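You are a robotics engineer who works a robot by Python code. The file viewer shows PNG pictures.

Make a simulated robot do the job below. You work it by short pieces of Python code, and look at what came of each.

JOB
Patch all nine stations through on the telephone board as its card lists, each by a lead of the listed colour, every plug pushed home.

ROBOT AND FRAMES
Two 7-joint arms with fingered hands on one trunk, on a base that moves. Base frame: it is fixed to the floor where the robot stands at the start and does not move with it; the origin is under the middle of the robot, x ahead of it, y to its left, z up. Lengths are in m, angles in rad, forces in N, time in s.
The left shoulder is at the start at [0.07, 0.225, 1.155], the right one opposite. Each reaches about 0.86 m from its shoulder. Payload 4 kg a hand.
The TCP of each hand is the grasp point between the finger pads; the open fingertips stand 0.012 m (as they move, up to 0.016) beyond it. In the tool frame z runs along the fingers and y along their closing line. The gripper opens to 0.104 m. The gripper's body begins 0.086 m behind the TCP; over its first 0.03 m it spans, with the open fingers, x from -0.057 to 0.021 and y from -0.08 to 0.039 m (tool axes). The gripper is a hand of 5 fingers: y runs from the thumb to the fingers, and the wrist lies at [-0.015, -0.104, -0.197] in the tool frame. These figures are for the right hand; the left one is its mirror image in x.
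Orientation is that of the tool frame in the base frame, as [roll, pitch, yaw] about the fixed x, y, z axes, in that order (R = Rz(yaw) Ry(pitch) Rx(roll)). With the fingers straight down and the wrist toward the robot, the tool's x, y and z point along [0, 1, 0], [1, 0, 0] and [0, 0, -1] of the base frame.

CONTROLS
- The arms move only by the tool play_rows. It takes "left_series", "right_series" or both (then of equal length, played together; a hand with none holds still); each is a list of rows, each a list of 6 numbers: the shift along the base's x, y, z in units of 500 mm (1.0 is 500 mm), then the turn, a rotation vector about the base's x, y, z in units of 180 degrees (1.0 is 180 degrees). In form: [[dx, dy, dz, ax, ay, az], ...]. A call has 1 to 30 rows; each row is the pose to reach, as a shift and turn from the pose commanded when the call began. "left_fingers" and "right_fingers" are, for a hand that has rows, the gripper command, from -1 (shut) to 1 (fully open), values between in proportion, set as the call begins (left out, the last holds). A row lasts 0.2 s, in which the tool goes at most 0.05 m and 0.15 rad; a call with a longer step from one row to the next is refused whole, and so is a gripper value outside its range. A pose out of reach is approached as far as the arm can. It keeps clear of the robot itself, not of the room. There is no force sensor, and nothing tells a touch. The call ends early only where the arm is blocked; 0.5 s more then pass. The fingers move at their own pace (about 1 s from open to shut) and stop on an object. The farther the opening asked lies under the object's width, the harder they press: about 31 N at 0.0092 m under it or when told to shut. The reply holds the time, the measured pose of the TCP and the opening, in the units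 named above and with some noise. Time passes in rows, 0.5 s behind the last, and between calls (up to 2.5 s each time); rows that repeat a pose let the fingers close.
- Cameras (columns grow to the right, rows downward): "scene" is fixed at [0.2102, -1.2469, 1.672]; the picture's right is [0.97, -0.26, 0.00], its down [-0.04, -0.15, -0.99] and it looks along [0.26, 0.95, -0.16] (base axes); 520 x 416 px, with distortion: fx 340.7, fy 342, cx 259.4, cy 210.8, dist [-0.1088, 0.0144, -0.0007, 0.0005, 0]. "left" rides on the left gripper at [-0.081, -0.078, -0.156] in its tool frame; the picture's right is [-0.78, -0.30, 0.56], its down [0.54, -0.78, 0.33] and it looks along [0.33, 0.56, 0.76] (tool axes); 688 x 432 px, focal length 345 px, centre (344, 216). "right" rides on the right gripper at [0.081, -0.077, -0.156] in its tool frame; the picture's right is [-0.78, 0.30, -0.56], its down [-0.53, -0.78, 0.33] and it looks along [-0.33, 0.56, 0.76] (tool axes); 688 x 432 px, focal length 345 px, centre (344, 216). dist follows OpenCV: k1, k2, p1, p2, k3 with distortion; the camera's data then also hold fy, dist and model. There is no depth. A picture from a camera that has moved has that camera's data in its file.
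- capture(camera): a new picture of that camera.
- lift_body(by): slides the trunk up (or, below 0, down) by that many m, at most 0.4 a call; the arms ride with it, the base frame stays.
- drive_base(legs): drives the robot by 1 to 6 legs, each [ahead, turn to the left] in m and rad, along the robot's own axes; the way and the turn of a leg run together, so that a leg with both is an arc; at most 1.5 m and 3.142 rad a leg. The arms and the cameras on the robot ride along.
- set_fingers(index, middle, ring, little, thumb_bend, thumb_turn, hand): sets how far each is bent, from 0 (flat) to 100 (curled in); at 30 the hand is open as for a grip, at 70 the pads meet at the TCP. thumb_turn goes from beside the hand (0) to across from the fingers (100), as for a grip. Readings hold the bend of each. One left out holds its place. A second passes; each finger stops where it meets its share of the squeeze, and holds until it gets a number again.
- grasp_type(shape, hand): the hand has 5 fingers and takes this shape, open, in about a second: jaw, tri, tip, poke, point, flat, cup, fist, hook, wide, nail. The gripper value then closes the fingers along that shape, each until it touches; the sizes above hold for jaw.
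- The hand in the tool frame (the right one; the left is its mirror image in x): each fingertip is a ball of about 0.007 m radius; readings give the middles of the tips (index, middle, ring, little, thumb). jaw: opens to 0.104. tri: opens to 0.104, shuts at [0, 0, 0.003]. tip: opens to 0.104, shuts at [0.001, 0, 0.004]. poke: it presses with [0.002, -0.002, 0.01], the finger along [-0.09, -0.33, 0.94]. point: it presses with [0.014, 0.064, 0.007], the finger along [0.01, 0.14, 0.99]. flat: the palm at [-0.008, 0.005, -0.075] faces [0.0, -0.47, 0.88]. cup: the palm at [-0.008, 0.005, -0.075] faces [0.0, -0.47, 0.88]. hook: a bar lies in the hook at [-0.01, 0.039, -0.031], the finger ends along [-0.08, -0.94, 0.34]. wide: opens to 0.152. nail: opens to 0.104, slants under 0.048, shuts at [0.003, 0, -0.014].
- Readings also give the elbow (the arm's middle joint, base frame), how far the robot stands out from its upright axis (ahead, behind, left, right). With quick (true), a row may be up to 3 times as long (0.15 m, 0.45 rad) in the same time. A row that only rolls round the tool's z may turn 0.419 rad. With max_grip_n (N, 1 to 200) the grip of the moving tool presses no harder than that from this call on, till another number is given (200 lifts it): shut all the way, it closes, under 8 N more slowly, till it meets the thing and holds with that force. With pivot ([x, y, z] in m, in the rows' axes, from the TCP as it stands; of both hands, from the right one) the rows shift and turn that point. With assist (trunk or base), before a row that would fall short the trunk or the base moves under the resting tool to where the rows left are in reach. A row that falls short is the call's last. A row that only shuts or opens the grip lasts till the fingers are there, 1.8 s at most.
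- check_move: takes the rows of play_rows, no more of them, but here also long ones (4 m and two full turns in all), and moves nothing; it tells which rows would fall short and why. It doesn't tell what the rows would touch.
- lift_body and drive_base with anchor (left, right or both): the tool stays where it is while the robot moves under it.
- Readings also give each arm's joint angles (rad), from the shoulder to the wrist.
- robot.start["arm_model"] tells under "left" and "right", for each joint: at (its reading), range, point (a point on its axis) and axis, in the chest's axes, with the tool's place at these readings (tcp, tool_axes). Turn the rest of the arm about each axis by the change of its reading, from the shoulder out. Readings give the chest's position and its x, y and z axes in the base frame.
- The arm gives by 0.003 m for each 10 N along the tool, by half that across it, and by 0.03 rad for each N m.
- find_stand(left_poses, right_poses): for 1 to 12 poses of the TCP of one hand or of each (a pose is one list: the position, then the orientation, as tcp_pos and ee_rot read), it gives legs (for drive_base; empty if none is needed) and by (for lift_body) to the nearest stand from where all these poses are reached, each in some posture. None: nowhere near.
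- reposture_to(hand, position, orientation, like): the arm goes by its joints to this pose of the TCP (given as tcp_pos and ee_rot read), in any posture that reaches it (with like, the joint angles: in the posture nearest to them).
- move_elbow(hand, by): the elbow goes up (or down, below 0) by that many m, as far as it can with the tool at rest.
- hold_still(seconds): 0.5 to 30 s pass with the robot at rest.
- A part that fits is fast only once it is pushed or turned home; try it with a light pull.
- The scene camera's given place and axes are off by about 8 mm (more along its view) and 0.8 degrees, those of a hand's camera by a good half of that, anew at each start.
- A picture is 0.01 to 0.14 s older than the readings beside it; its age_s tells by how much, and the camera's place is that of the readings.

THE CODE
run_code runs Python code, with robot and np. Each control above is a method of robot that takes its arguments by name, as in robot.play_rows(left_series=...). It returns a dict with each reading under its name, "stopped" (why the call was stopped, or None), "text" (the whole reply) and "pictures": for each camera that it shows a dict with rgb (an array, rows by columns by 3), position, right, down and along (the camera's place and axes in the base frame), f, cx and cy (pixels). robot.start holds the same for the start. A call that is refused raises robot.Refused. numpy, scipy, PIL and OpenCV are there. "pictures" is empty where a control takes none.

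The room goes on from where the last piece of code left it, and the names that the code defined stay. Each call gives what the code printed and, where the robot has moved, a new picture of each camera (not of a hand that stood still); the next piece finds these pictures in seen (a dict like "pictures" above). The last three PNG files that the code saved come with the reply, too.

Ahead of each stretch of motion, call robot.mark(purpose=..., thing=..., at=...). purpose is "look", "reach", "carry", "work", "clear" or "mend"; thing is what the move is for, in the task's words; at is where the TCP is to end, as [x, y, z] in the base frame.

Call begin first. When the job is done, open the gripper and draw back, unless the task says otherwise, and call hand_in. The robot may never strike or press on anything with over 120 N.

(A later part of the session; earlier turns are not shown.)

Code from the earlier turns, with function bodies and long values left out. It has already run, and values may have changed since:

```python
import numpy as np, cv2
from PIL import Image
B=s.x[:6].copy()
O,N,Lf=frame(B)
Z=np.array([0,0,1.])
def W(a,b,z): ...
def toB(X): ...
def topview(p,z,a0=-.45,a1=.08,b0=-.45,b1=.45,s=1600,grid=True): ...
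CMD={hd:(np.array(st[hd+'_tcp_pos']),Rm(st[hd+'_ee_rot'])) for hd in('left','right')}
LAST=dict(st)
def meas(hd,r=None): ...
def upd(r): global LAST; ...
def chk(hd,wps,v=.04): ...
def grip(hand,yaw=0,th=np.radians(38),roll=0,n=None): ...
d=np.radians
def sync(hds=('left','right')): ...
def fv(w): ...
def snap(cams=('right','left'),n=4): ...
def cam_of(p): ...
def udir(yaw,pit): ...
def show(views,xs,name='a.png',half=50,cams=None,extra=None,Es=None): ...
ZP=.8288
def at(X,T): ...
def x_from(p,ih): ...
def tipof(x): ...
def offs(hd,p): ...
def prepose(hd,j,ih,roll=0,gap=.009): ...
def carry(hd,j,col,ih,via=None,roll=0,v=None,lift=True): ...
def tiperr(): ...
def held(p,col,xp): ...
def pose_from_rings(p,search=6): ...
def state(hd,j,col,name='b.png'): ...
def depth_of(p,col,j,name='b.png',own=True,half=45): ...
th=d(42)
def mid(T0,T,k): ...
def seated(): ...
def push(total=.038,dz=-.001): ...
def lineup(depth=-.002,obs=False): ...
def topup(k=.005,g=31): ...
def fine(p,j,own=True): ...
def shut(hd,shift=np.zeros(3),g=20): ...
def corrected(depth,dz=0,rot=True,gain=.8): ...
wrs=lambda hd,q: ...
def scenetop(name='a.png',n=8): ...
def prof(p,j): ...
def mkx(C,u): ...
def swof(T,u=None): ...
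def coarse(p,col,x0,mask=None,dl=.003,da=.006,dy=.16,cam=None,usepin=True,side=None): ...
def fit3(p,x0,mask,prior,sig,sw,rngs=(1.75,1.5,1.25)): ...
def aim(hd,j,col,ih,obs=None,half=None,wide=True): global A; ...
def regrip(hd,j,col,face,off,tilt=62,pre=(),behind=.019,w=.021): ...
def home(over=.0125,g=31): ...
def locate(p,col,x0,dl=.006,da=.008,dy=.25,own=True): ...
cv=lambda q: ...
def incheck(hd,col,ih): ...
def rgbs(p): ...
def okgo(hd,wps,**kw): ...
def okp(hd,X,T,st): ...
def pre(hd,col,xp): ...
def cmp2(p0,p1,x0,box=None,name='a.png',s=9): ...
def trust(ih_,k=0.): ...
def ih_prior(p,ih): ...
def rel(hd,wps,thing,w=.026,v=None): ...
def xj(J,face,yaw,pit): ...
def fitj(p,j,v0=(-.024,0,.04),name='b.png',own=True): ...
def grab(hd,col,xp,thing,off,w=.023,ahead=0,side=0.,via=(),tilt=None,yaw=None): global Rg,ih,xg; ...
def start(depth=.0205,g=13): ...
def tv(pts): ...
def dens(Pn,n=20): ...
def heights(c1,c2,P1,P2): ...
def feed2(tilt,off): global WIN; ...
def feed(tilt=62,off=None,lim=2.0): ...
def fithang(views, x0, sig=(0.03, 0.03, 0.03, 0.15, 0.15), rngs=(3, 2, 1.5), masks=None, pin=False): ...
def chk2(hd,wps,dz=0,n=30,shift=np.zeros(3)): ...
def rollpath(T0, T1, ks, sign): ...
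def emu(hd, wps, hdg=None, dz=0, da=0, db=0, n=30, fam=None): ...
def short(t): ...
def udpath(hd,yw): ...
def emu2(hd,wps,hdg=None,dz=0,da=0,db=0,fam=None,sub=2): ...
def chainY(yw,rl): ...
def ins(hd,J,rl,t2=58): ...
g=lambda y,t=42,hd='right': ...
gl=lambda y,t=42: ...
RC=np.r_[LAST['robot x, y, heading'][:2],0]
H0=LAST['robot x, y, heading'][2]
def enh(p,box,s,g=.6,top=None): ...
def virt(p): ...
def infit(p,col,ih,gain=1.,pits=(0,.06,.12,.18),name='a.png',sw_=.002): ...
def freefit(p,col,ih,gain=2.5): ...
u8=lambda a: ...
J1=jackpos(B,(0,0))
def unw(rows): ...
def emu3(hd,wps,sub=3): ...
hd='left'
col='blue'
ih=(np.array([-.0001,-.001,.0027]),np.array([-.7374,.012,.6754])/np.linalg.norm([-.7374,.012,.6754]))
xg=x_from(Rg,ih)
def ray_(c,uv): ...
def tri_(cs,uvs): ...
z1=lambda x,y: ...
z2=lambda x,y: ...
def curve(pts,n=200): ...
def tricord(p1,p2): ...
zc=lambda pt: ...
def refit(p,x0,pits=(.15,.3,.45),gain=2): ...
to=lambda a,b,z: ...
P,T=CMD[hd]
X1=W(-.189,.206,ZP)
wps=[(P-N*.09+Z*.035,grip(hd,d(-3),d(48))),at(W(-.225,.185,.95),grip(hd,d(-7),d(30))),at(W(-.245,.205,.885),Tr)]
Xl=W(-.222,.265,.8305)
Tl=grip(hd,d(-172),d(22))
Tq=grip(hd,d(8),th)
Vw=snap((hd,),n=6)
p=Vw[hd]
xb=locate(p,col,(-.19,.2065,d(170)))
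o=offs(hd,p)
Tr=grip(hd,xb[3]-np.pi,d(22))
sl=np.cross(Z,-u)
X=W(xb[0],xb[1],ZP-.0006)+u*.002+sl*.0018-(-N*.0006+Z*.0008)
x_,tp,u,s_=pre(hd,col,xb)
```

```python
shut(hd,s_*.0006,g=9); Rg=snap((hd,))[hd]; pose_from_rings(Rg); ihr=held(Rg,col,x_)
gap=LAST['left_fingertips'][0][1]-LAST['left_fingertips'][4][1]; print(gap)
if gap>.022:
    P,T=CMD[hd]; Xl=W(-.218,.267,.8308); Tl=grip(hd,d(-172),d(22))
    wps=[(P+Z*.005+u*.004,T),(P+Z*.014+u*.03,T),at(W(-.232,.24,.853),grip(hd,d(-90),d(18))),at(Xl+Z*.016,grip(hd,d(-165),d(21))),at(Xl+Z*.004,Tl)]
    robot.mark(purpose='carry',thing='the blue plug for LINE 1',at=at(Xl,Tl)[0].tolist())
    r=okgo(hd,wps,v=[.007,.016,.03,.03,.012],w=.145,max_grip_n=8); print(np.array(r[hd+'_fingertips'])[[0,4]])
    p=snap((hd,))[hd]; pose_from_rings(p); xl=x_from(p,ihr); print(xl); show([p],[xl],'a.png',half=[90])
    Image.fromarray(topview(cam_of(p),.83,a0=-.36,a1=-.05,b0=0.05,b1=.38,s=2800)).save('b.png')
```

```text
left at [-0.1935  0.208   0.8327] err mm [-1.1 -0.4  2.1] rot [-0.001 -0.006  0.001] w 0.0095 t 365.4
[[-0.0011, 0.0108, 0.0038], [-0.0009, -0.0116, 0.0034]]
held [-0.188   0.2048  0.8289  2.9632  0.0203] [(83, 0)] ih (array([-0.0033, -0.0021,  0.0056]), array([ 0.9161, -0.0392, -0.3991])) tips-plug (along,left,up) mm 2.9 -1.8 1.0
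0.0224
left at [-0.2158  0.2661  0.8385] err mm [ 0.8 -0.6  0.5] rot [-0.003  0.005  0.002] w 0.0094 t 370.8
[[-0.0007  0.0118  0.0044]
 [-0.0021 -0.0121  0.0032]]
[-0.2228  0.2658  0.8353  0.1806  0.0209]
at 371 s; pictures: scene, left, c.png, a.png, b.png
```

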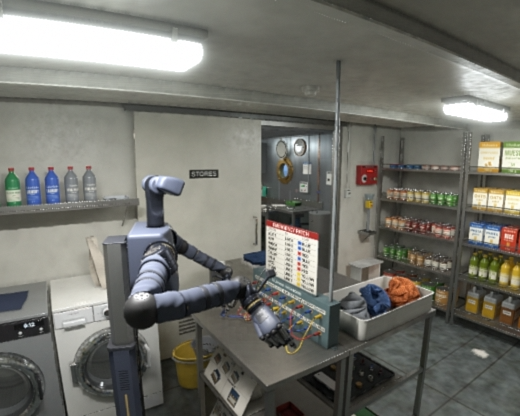

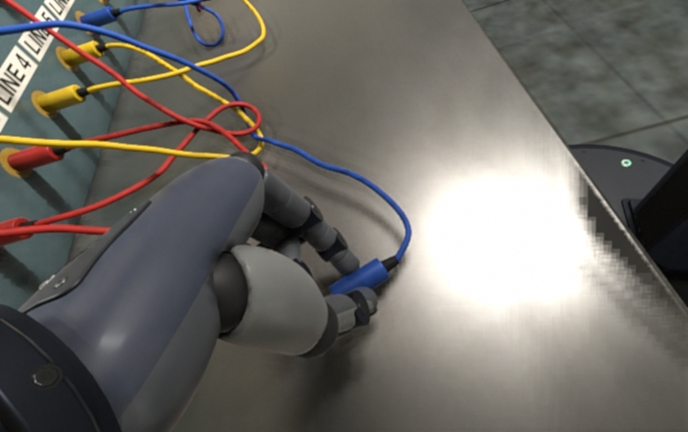

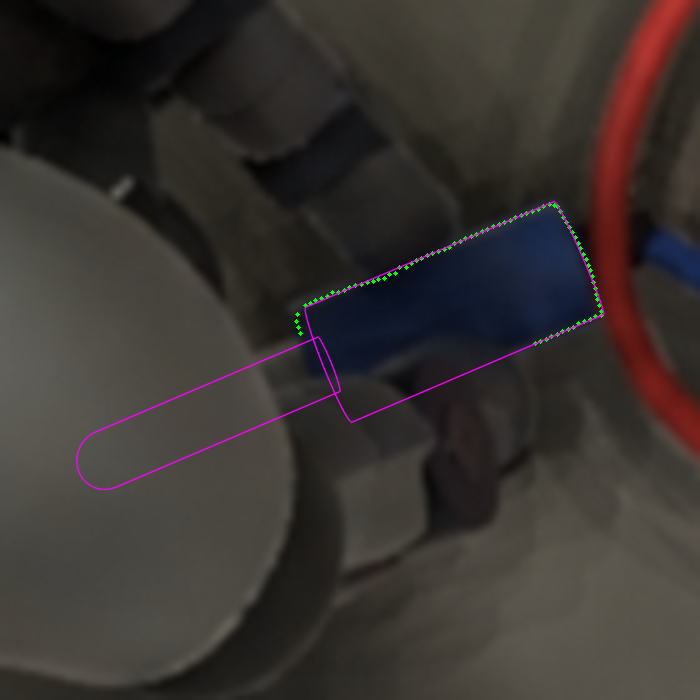

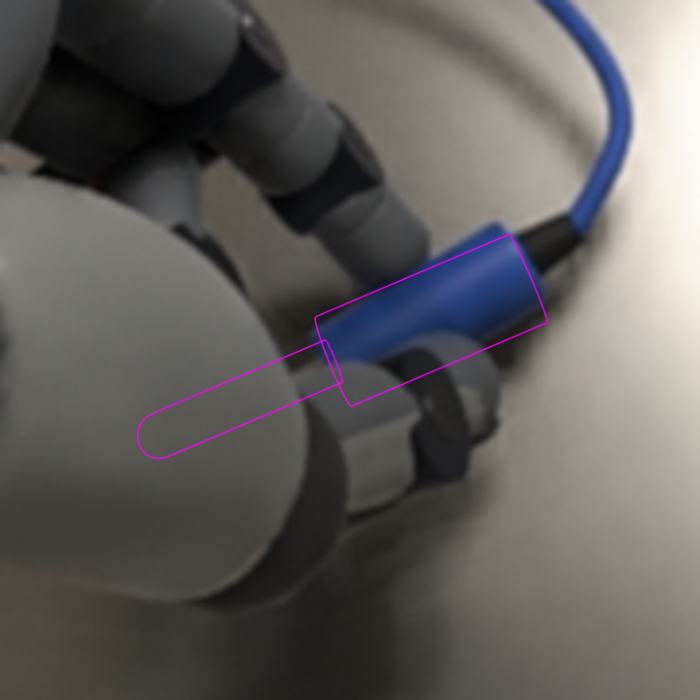

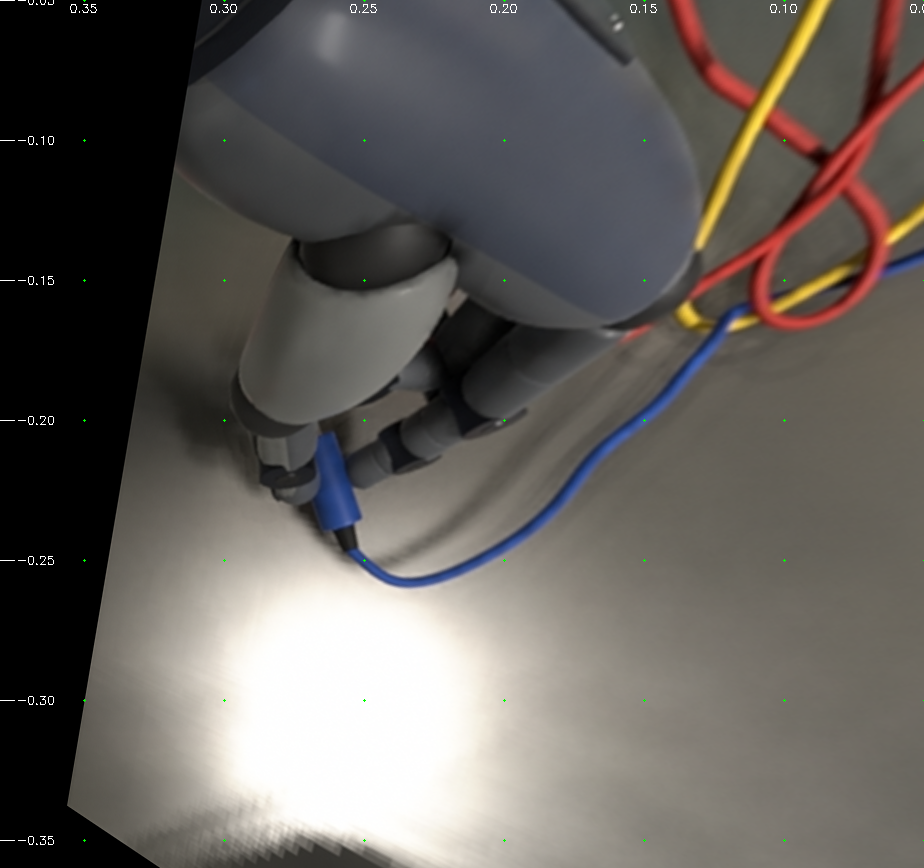

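```python
Tl=grip(hd,d(-184),d(22)); Xl=W(-.220,.266,.8295); Xh=W(-.223,.263,ZP); Tn=grip(hd,d(4),th); u=udir(d(4),0)
wps=[at(Xl+Z*.001,Tl),at(Xl+Z*.035-N*.004,Tl),at(Xh+Z*.075-N*.02,grip(hd,d(-85),d(26))),at(Xh-u*.025+Z*.055,Tn)]
for yw_ in(10,25,40): print(yw_,emu3(hd,[at(Xl,Tl)]+wps[1:]+[at(Xh,grip(hd,d(yw_),th)),at(J1-N*.1,grip(hd,0,th)),at(J1-N*.005,grip(hd,0,d(58)))]))
okgo(hd,[at(Xl+Z*.002,Tl),at(Xl,Tl)],v=[.01,.005],w=.12)
robot.mark(purpose='reach',thing='the blue plug for LINE 1',at=at(Xh,Tn)[0].tolist())
okgo(hd,wps,f=fv(.022),v=[.0005,.02,.04,.04],w=.145,max_grip_n=9)
Vw=snap((hd,)); p=Vw[hd]; print(pose_from_rings(p)[1:],len(p['rings']))
Image.fromarray(topview(cam_of(p),ZP,a0=-.32,a1=.02,b0=.05,b1=.38,s=2800)).save('b.png')
```

```text
10 every row is in reach
25 every row is in reach
40 every row is in reach
left at [-0.2187  0.2657  0.8352] err mm [0.1 0.3 2.5] rot [-0.002 -0.003  0.002] w 0.0089 t 373.2
left at [-0.2513  0.2625  0.8856] err mm [-1.   0.9 -0.8] rot [-0.001 -0.003  0.   ] w 0.0215 t 380.0
(array([-1. ,  0.1,  1. , -0. , -1. ,  0.1]), 0.08) 1
at 380 s; pictures: scene, left, b.png
```

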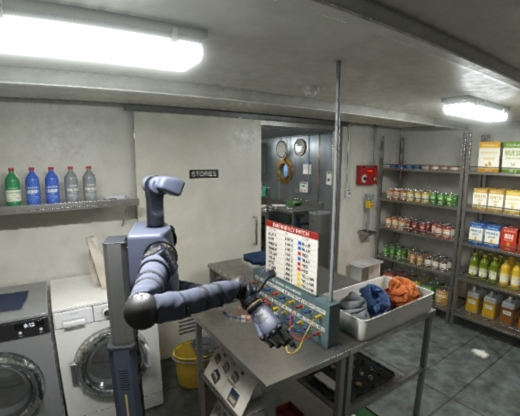

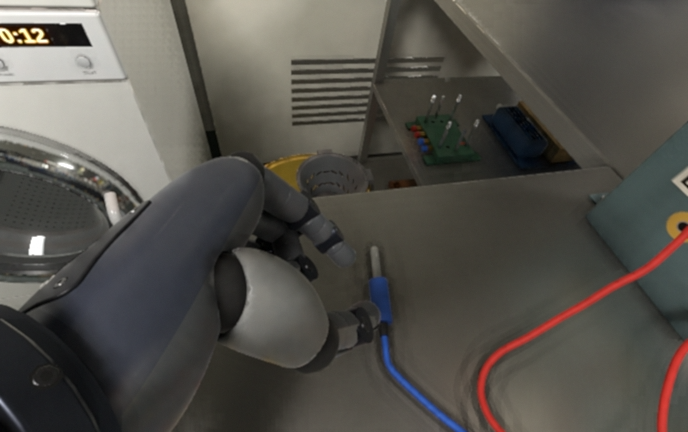

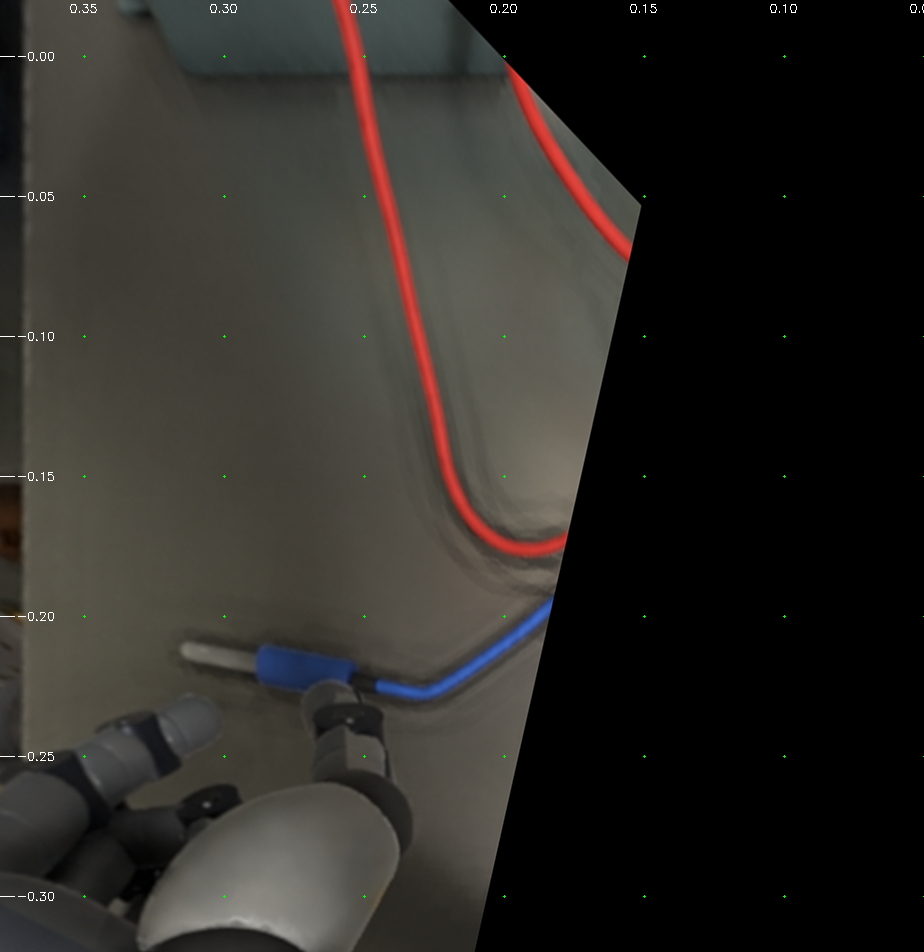

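```python
xb=locate(p,col,(-.2185,.271,d(79))); X=W(xb[0],xb[1],ZP); print(np.degrees(xb[3]),LAST['left_joint angles'])
for yw_ in(50,60,70,79):
  for tl in(36,42):
    Tq=grip(hd,d(yw_),d(tl)); print(yw_,tl,emu3(hd,[at(X+Z*.03,Tq),at(X,Tq),at(X+Z*.03,Tq),at(J1-N*.13,grip(hd,d(10),th)),at(J1-N*.025,grip(hd,0,th)),at(J1-N*.005,grip(hd,0,d(58)))],sub=4))
```

```text
lying [-0.2199  0.2706  0.8287  1.3928  0.0002] [(77, 50)]
79.79965956295976 [-0.183, 0.586, -0.63, 2.129, 2.588, 1.963, -0.326]
50 36 left: row 12 (row 12: the arm would meet the robot's body; short by 0.003 m and 0.0 rad; another posture of the arm reaches the last pose; )
50 42 every row is in reach
60 36 left: row 4, 5, 6, 7, 8, 9, 10, 11, 12, 13 (row 4: the arm would meet the robot's body; short by 0.008 m and 0.192 rad; another posture of the arm reaches the last pose; )
60 42 left: row 4, 5, 6, 7, 8, 9, 10, 11, 12, 13 (row 4: the arm would meet the robot's body; short by 0.006 m and 0.157 rad; another posture of the arm reaches the last pose; )
70 36 left: row 3, 4, 5, 6, 7, 8, 9, 10, 11, 12, 13 (row 3: the arm would meet the robot's body; short by 0.003 m and 0.087 rad; another posture of the arm reaches the last pose; )
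70 42 left: row 3, 4, 5, 6, 7, 8, 9, 10, 11, 12, 13 (row 3: the arm would meet the robot's body; short by 0.002 m and 0.07 rad; another posture of the arm reaches the last pose; )
79 36 left: row 3, 4, 5, 6, 7, 8, 9, 10, 11, 12, 13, 14 (row 3: the arm would meet the robot's body; short by 0.006 m and 0.209 rad; another posture of the arm reaches the last pose; )
79 42 left: row 3, 4, 5, 6, 7, 8, 9, 10, 11, 12, 13, 14 (row 3: the arm would meet the robot's body; short by 0.006 m and 0.192 rad; another posture of the arm reaches the last pose; )
at 380 s; pictures: scene, a.png
```

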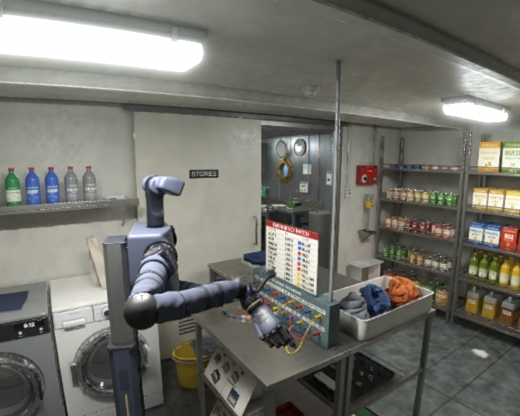

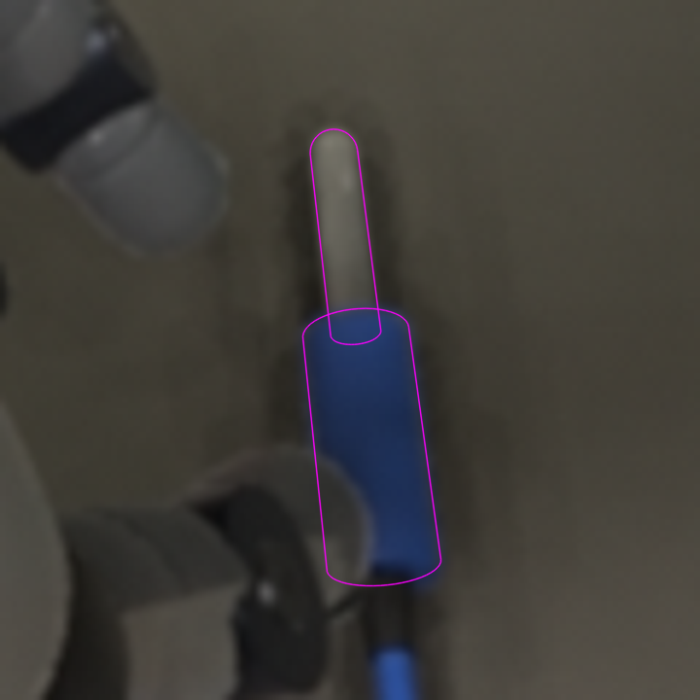

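```python
print(toB(RC),np.degrees(H0),np.degrees(B[3]),LAST['robot x, y, heading'],LAST['left_elbow'])
Tq=grip(hd,xb[3],th); ch=[at(X+Z*.055-udir(xb[3],0)*.02,grip(hd,d(30),th)),at(X+Z*.03,Tq),at(X,Tq),at(X+Z*.03,Tq),at(J1-N*.13,grip(hd,d(10),th)),at(J1-N*.025,grip(hd,0,th)),at(J1-N*.04,grip(hd,0,d(58))),at(J1-N*.005,grip(hd,0,d(58)))]
for kw in [dict(da=-.06),dict(da=-.12),dict(hdg=-5),dict(hdg=5),dict(hdg=15),dict(db=-.08),dict(dz=.08),dict(dz=.13),dict(dz=-.1),dict(da=-.06,hdg=-5),dict(da=-.1,hdg=0),dict(da=-.08,db=-.05)]:
    print(kw,emu2(hd,ch,sub=3,**kw))
```

```text
[-0.692   0.0586  0.    ] -0.7448451336700702 18.388758912960306 [0.0918, 0.1827, -0.012] [0.1323, 0.5792, 1.0309]
{'da': -0.06} left: row 5, 6, 7, 8, 9, 10, 11, 12, 13 (row 5: the arm would meet the robot's body; short by 0.005 m and 0.157 rad; ; )
{'da': -0.12} every row is in reach
{'hdg': -5} left: row 4, 5, 6, 7, 8, 9, 10, 11, 12, 13, 14 (row 4: the arm would meet the robot's body; short by 0.004 m and 0.105 rad; ; )
{'hdg': 5} left: row 4, 5, 6, 7, 8, 9, 10, 11, 12, 13, 14 (row 4: the arm would meet the robot's body; short by 0.006 m and 0.175 rad; ; )
{'hdg': 15} left: row 4, 5, 6, 7, 8, 9, 10, 11, 12, 13, 14 (row 4: the arm would meet the robot's body; short by 0.01 m and 0.279 rad; ; )
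{'db': -0.08} left: row 6, 7, 8, 11, 12 (row 6: the arm would meet the robot's body; short by 0.005 m and 0.14 rad; ; )
{'dz': 0.08} every row is in reach
{'dz': 0.13} every row is in reach
{'dz': -0.1} left: row 4, 5, 6, 7, 8, 9, 10, 11, 12, 13, 14 (row 4: the arm would meet the robot's body; short by 0.009 m and 0.262 rad; ; )
{'da': -0.06, 'hdg': -5} left: row 5, 6, 7, 8, 9, 10, 11, 12, 13 (row 5: the arm would meet the robot's body; short by 0.012 m and 0.314 rad; ; )
{'da': -0.1, 'hdg': 0} left: row 6, 7, 8, 9, 10, 11, 12, 13, 24 (row 6: joint 4 at its end ; short by 0.01 m and 0.262 rad; the last pose is in reach wit
{'da': -0.08, 'db': -0.05} every row is in reach
at 380 s; pictures: scene
```

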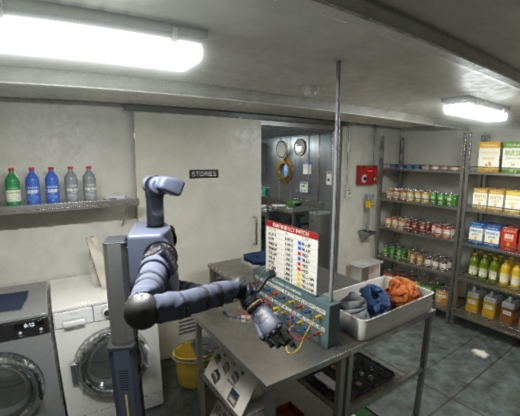

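```python
print(emu2(hd,ch,sub=3,dz=.10))
robot.mark(purpose='reach',thing='the blue plug for LINE 1',at=at(X,Tq)[0].tolist())
c0=CMD[hd]; r=upd(robot.lift_body(by=.10,anchor='left')); print(r['text'][:900])
print((meas(hd)[0]-c0[0])*1e3,toB(meas('right')[0]))
```

```text
every row is in reach
time_s: 382.2
left_tcp_pos: [0.4471, 0.5147, 0.8848]
left_ee_rot: [-3.136, 0.738, -2.747]
left_grip_width: 0.0215
left_shape: tip
left_bend: [60.0, 93.0, 95.0, 96.0, 61.0, 100.0]
left_fingertips: [[0.0005, 0.0173, 0.005], [0.0088, -0.0037, -0.0463], [0.0248, -0.0068, -0.055], [0.0362, -0.0081, -0.062], [0.0, -0.0196, 0.0032]]
left_joint angles: [-0.183, 0.501, -0.674, 1.787, 2.555, 1.724, -0.152]
left_elbow: [0.1284, 0.5557, 1.1141]
right_tcp_pos: [0.5384, -0.3684, 1.2398]
right_ee_rot: [-3.136, -0.73, -0.11]
right_grip_width: 0.0269
right_shape: tip
right_bend: [59.0, 93.0, 95.0, 96.0, 60.0, 100.0]
right_fingertips: [[-0.0001, 0.0197, 0.0041], [-0.0085, -0.0041, -0.0476], [-0.0248, -0.0072, -0.0554], [-0.0374, -0.0081, -0.0615], [-0.0003, -0.0204, 0.0031]]
right_joint angles: [1.988, 1.754, -2.053, 2.208, -2.599, 1.436, -0.675]
right_elbow: [0.1208, -0.3708, 1.3843]
trunk travel left (d
[ 0.2372  0.0535 -1.601 ] [-0.442  -0.6052  1.2398]
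at 382 s; pictures: scene, right
```

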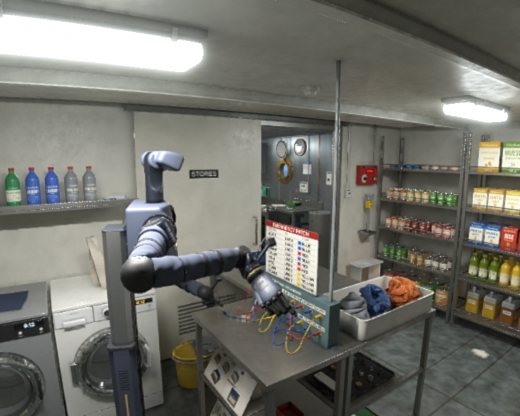

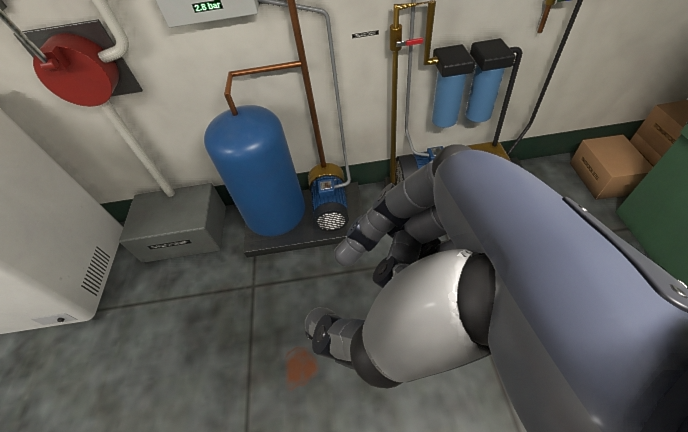

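```python
sync(('right',)); u=udir(xb[3],0)
print(emu3(hd,ch))
okgo(hd,[at(X+Z*.04-u*.012,Tq)],w=.14)
Vw=snap((hd,)); p=Vw[hd]; print(pose_from_rings(p)[1:],len(p['rings'])); xb=locate(p,col,(xb[0],xb[1],xb[3])); o=offs(hd,p); print(np.array([o[0]@N,o[0]@Lf,o[0][2]])*1e3,o[1])
```

```text
every row is in reach
left at [-0.223   0.2575  0.8701] err mm [-0.   0.9 -1.3] rot [-0.003  0.004 -0.001] w 0.0215 t 384.9
(array([0., 0., 0., 0., 0., 0.]), 0) 0
lying [-0.2177  0.2712  0.8289  1.3821  0.0021] [(38, 64)]
[-0.7004 -0.309  -0.3025] [-0.0021  0.0036 -0.0008]
at 385 s; pictures: scene, left, a.png
```

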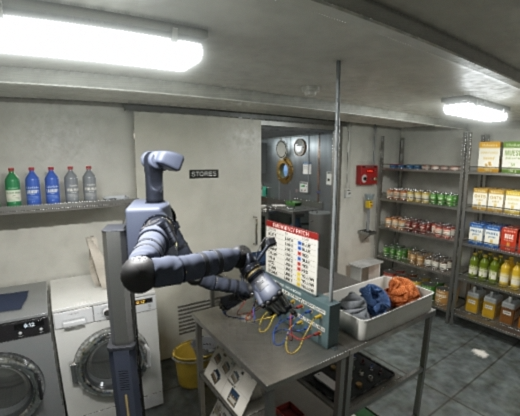

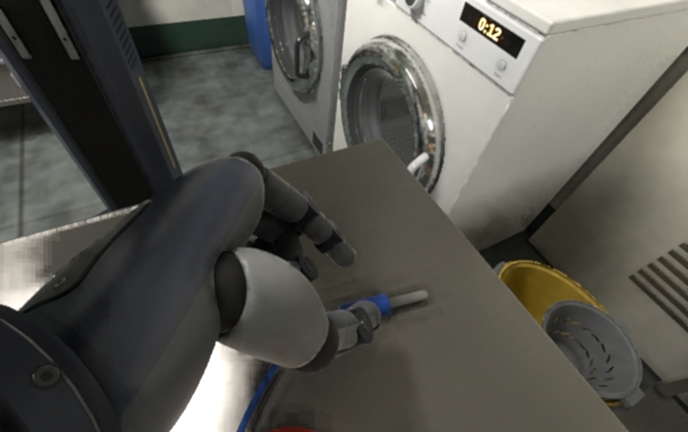

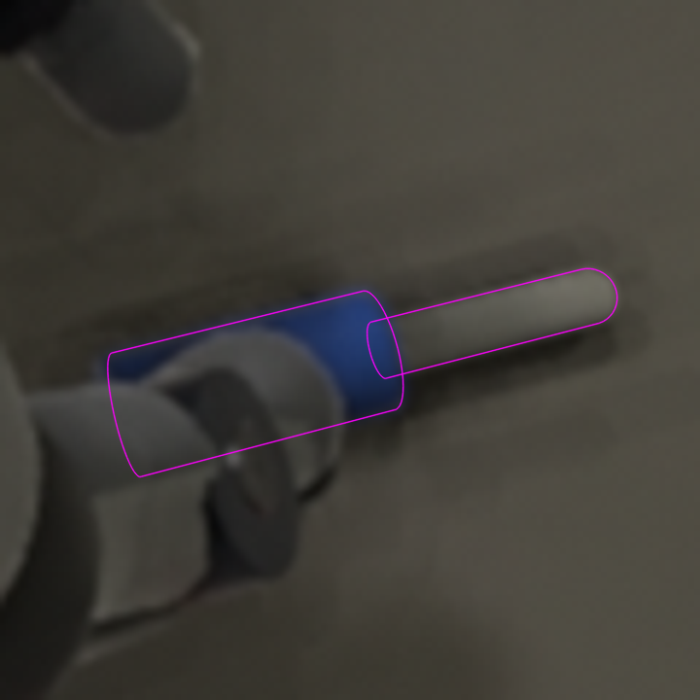

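```python
print(grab(hd,col,xb,'the blue plug for LINE 1',-N*.0005+Z*.0005,w=.022,ahead=-.0005))
```

```text
left at [-0.2209  0.268   0.8318] err mm [-1.  -0.8  1.7] rot [ 0.002  0.003 -0.   ] w 0.0217 t 386.1
tips [[-0.2374, 0.2742, 0.8278], [-0.201, 0.2675, 0.8295]]
rings 0 plug [-0.218   0.2705  0.8289  1.3863  0.0035] [(75, 76)] tips(along,left,up) [[0.0, 20.8, -0.2], [0.4, -16.2, 1.4]] off [-2.  -0.6  2.5]
left at [-0.2224  0.2677  0.8321] err mm [-2.8 -1.1  2. ] rot [-0.002  0.003  0.002] w 0.0079 t 387.0
[[-0.0005, 0.0101, 0.0046], [-0.001, -0.0145, 0.0032]]
held [-0.2182  0.2713  0.8284  1.4025  0.0083] [(82, 76)] ih (array([-0.0003, -0.0038,  0.0048]), array([-0.7497,  0.0197,  0.6615])) tips-plug (along,left,up) mm -0.2 1.6 1.0
True
at 387 s; pictures: scene, left, c.png
```

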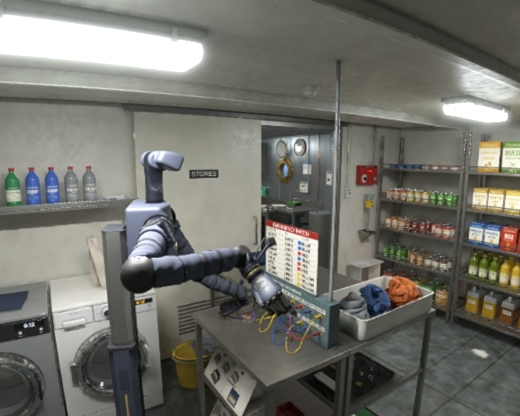

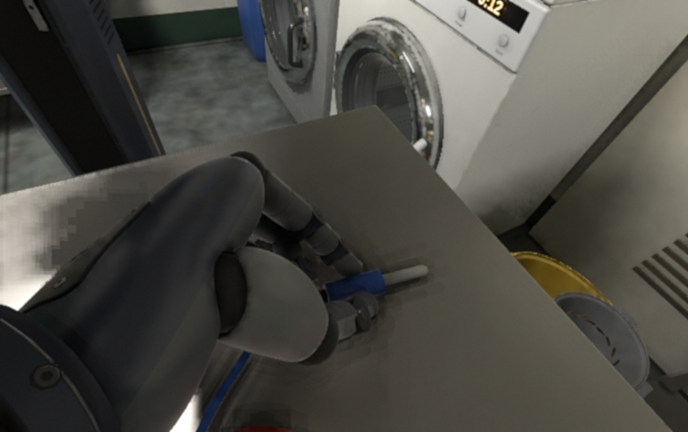

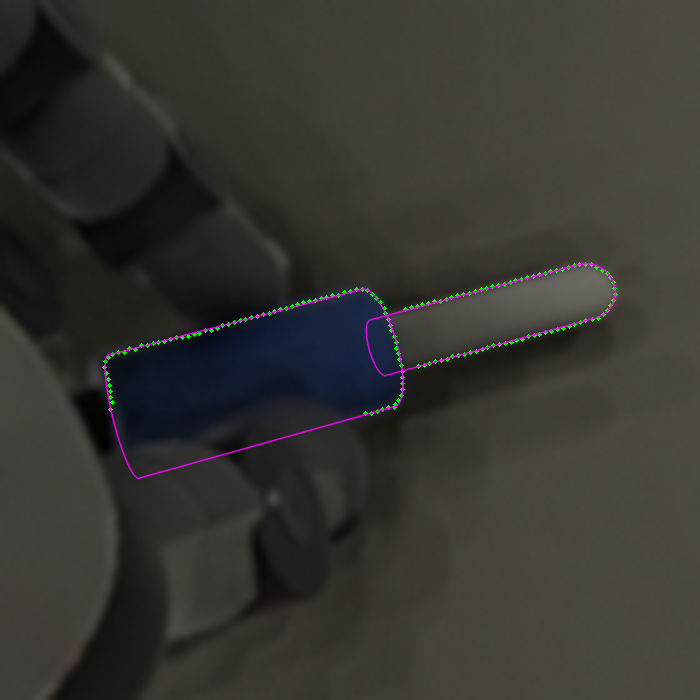

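```python
j=(0,0); ROLL=0; Pp,T=prepose(hd,j,ih,0)
via=[at(W(-.205,.278,.868),grip(hd,d(50),th)),at(W(-.15,.282,.882),grip(hd,d(8),th))]
t=chk(hd,via+[(Pp,T),(Pp+N*.025,T)]); print(t[:100])
if t.startswith('every'):
    carry(hd,j,col,ih,via=lambda P,T0,Pp,T:via,roll=0,v=[.035,.035,.025],lift=True)
    cmp2(Rg,A['p'],xg,name='b.png'); i2,q2,x2=infit(A['p'],col,ih,1.,pits=(0,.04),name='c.png',sw_=.002); print((tipof(x_from(A['p'],i2))-toB(J1))*1e3)
```

```text
every row is in reach
left fingertips at the last pose, as now bent (base frame): [[0.653, 0.599, 0.
left at [-0.0582  0.2666  0.8831] err mm [-1.8 -0.8 -0.3] rot [0.004 0.001 0.006] w 0.0082 t 390.8
[[-0.0017, 0.0102, 0.0046], [-0.0004, -0.0139, 0.0029]]
rings (array([-1.4,  0. ,  0.7, -0.2,  1. , -0.6]), 0.23) 4
pred tip [-11.    0.4  -0.8] [0.0058 0.0011]
    [-11.7   1.6  -3. ] [ 0.0386 -0.0447] (0.37, 1.07, 93) [-0.0006 -0.0002 -0.0002  0.0334 -0.0453]
    [-11.7   1.6  -2.9] [ 0.0377 -0.0424] (0.37, 1.07, 93) [-0.0006 -0.0002 -0.0002  0.0324 -0.043 ]
    [-11.8   0.5  -0.4] [0.0156 0.0098] (0.38, 1.06, 99) [-0.0008 -0.0003 -0.      0.0097  0.0089]
    [-11.7   0.6  -0.5] [0.018  0.0054] (0.38, 1.07, 99) [-0.0007 -0.0004  0.0001  0.0121  0.0045]
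tip [-11.7   0.6  -0.5] [0.018  0.0054]
[ 0.05  -0.031] (0.36, 1.06, 91) tips-plug [0.5 2.2 1.9]
[0.025 0.029] (0.38, 1.06, 97) tips-plug [0.7 2.3 1.7]
[-11.8229   0.4637  -0.2404]
at 391 s; pictures: scene, left, a.png, b.png, c.png
```

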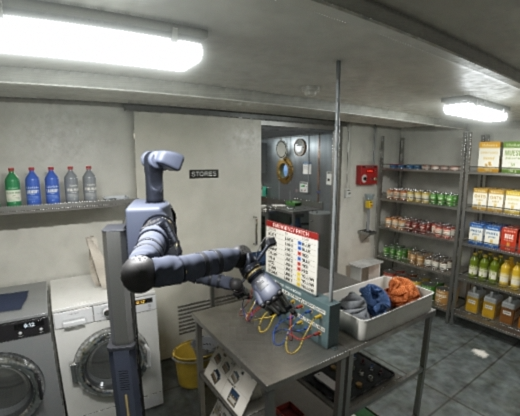

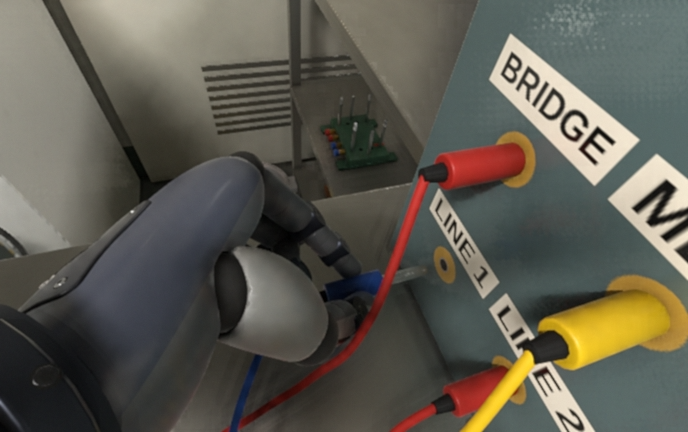

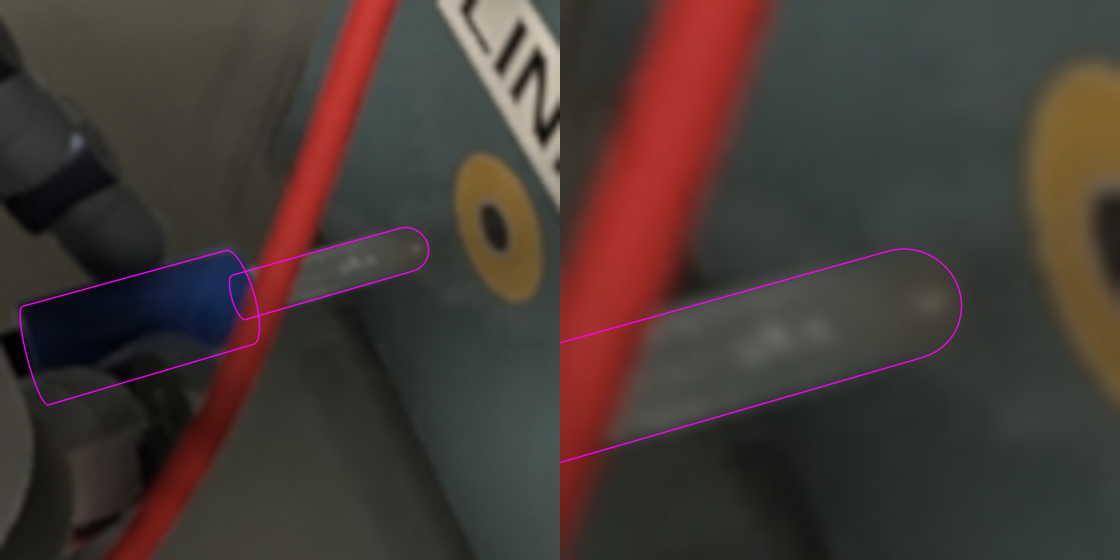

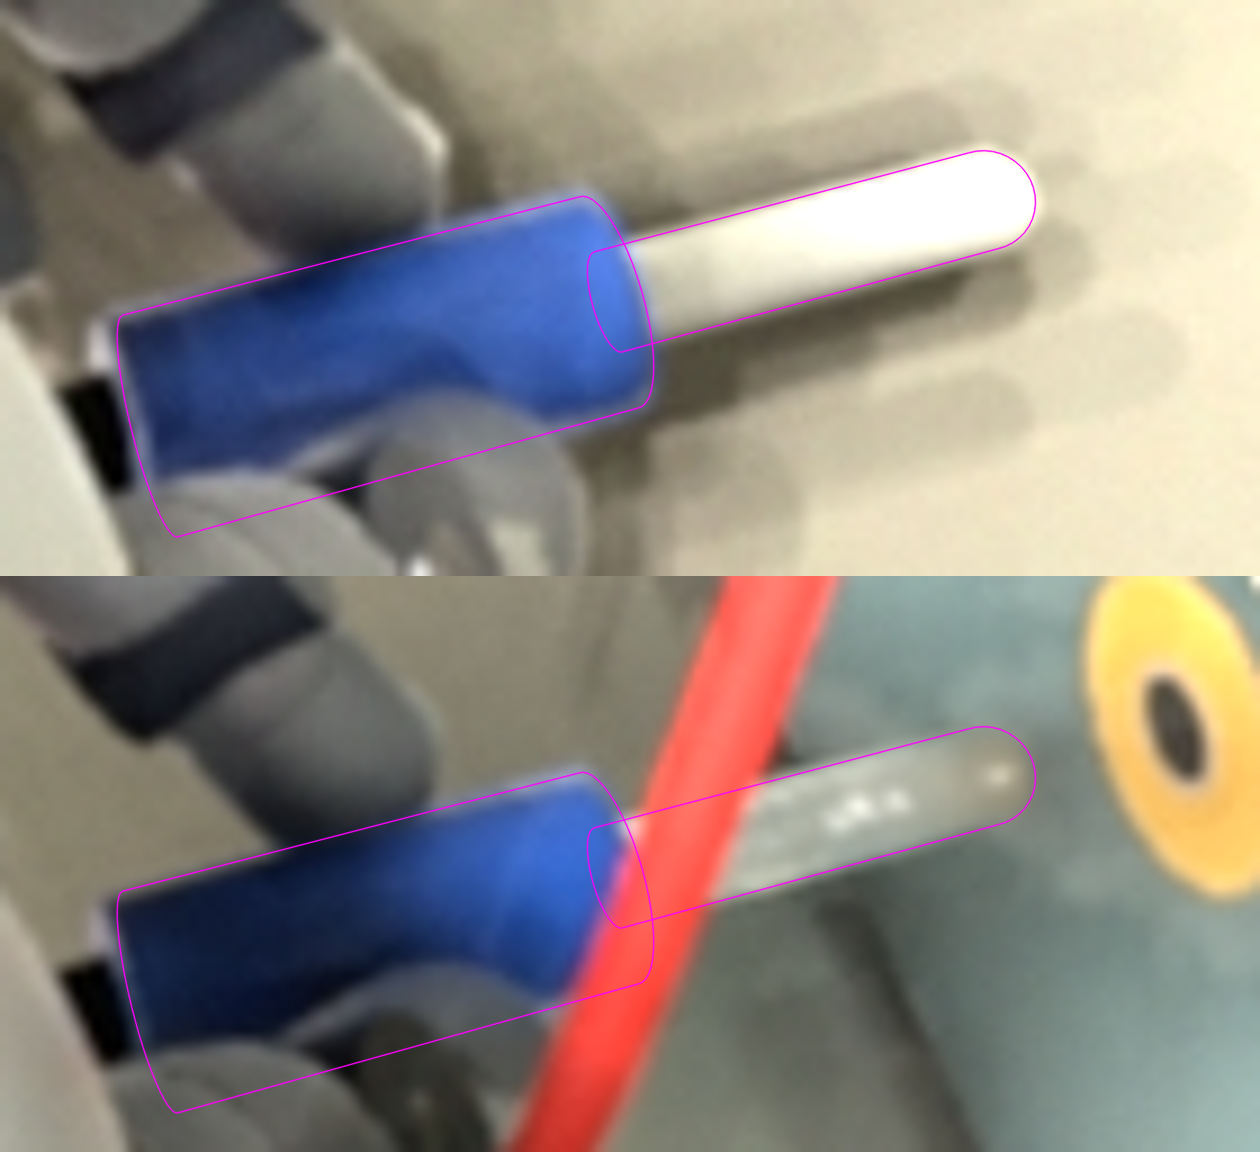

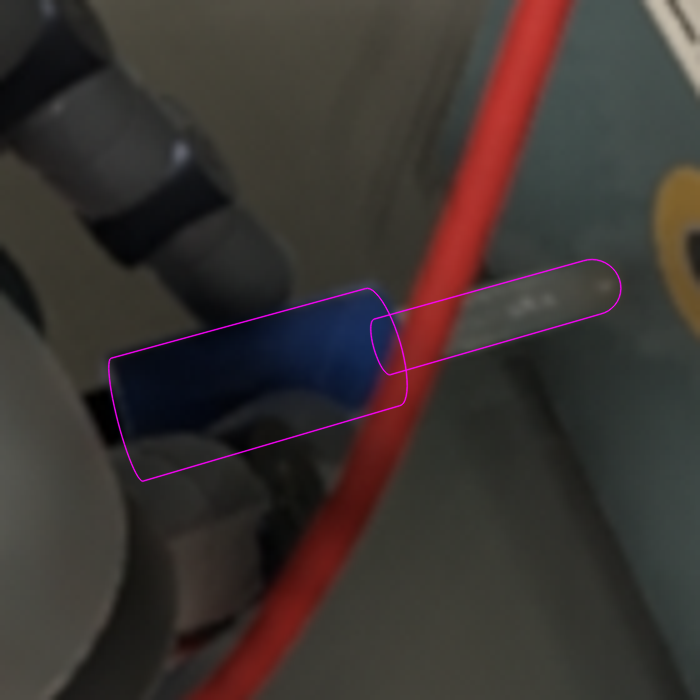

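```python
ihk=A['ih']; lineup(); print(A['p']['tips'][[0,4]]); trust(ihk,.4)
if np.linalg.norm(tiperr()[1:])<1.5:
    WIN=(-.026,-.006); fc=start(depth=.0185,g=10); v=fitj(A['pin'],j,(fc/1e3,0,.02),name='c.png'); print(fc,A['lag'])
```

```text
left at [-0.0489  0.2678  0.8837] err mm [-2.3  0.2 -0.3] rot [ 0.003 -0.005 -0.002] w 0.0082 t 391.7
rings (array([-1.8, -0.1,  0. , -0.1,  0.4, -0.7]), 0.17) 4
pred tip [-1.9 -0.1 -0.5] [-0.0059  0.0049]
    [-1.7  0.1 -0.4] [-0.0009  0.0045] (0.92, 0.96, 103) [ 0.0002 -0.0001  0.0001  0.005  -0.0002]
    [-1.7 -0.1 -0.2] [-0.0024  0.0074] (0.92, 0.97, 101) [ 0.0002 -0.0001  0.0001  0.0034  0.0026]
    [-1.6 -0.1 -0.1] [-0.0045  0.013 ] (0.9, 0.96, 96) [ 0.0003 -0.     -0.      0.0012  0.0081]
tip [-1.7  0.1 -0.4] [-0.0009  0.0045]
[[-0.0017  0.0102  0.0046]
 [-0.0004 -0.0139  0.0029]]
trusted tip [-1.8  0.1 -0.4] [-0.0039  0.0047]
left at [-0.031   0.2676  0.8836] err mm [-4.7  0.2  0.2] rot [0.004 0.003 0.006] w 0.0071 t 393.1
[[-0.0009, 0.0074, 0.0039], [0.0011, -0.0142, 0.0026]]
rings 3 0.19 tips [[-30.1, 11.9, 1.3], [-33.1, -9.7, 0.9]] cmd-true [ 7.2 -0.7 -1.4] face [-19.6    2.05]
fitj [-0.0196  0.0148  0.0111  0.0069  0.0304] 53
-19.6 0.007234466801612004
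at 393 s; pictures: scene, left, a.png, b.png, c.png
```

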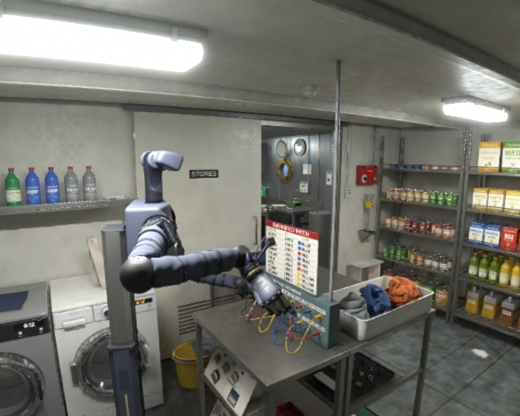

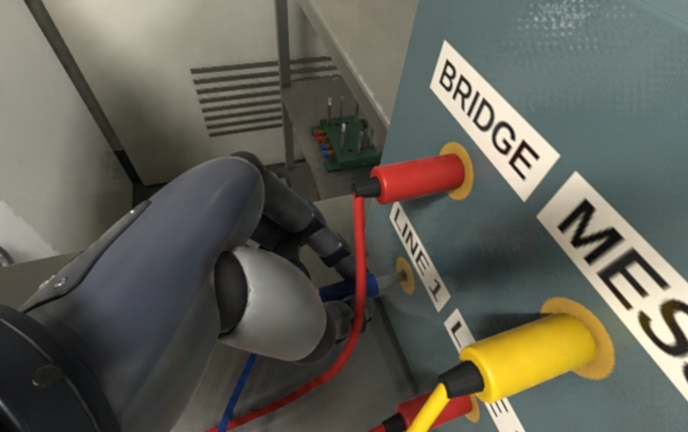

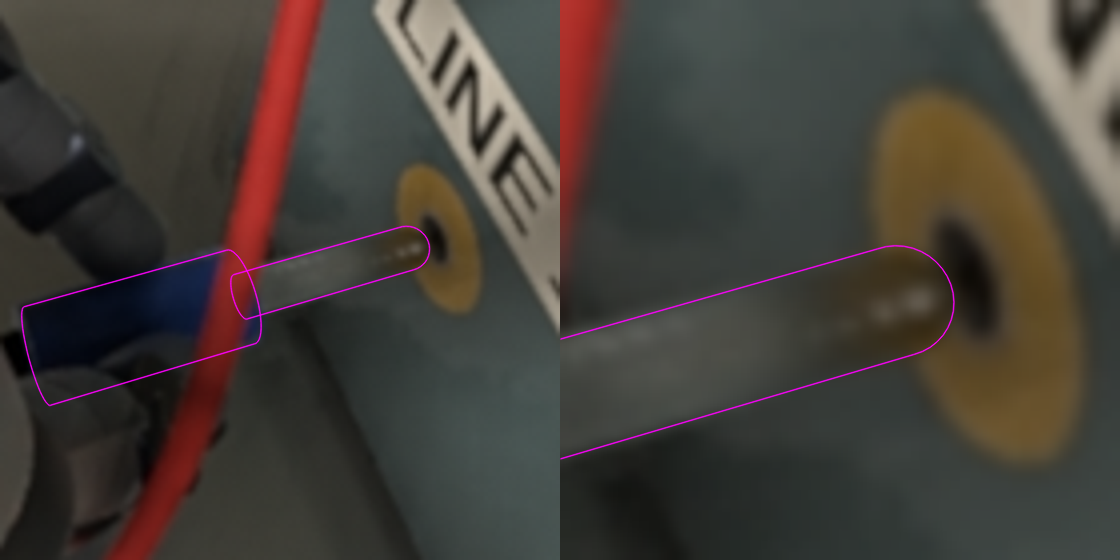

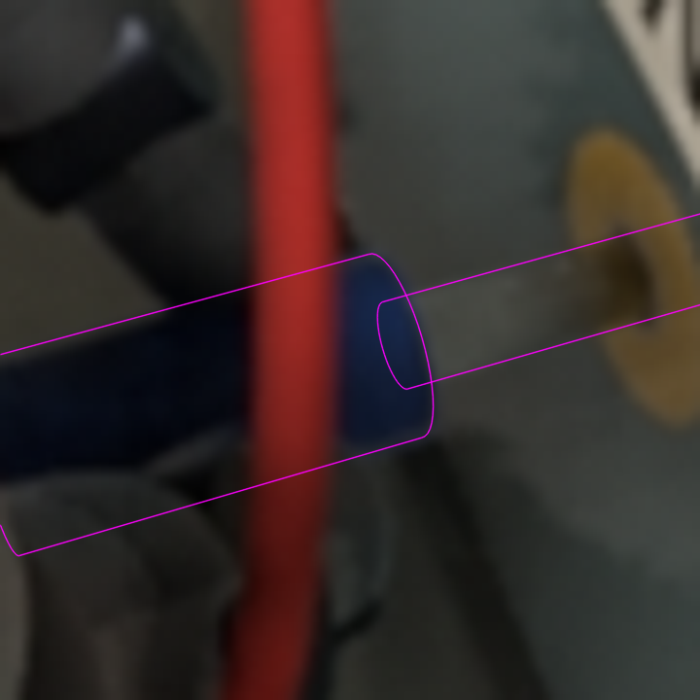

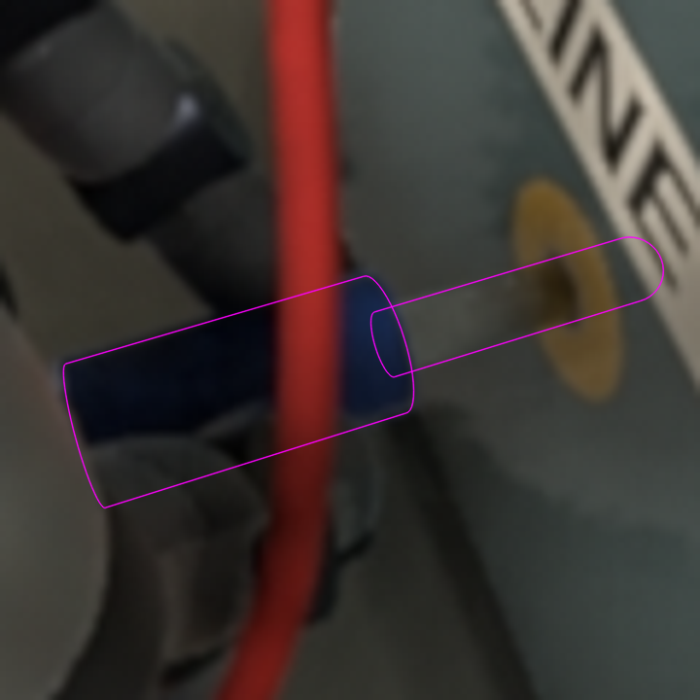

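```python
P,T=CMD[hd]; Tn=grip(hd,0,d(60),0)
print(chk(hd,[(P-N*.003,T),at(J1-N*.037,Tn),at(J1-N*.004,Tn)])[:60])
WIN=(-.026,-.010)
regrip(hd,j,col,-.0192,-Lf*.0002+Z*.0002-N*.002,pre=[(P-N*.0025,T)],tilt=60); v=fitj(A['preg'],j,(A['face']/1e3,0,.02),name='a.png')
```

```text
every row is in reach
left fingertips at the last pose, as n
left at [-0.0408  0.2638  0.8825] err mm [-1.6 -0.5  1. ] rot [ 0.    -0.003 -0.003] w 0.0224 t 394.1
regrip rings 4 tips [[-38.6, 20.4, -1.2], [-39.1, -17.8, -0.2]] face (-19.8, 1.64)
fitj [-0.0199  0.019   0.0021  0.0067  0.0308] 84
at 394 s; pictures: scene, left, c.png, a.png
```

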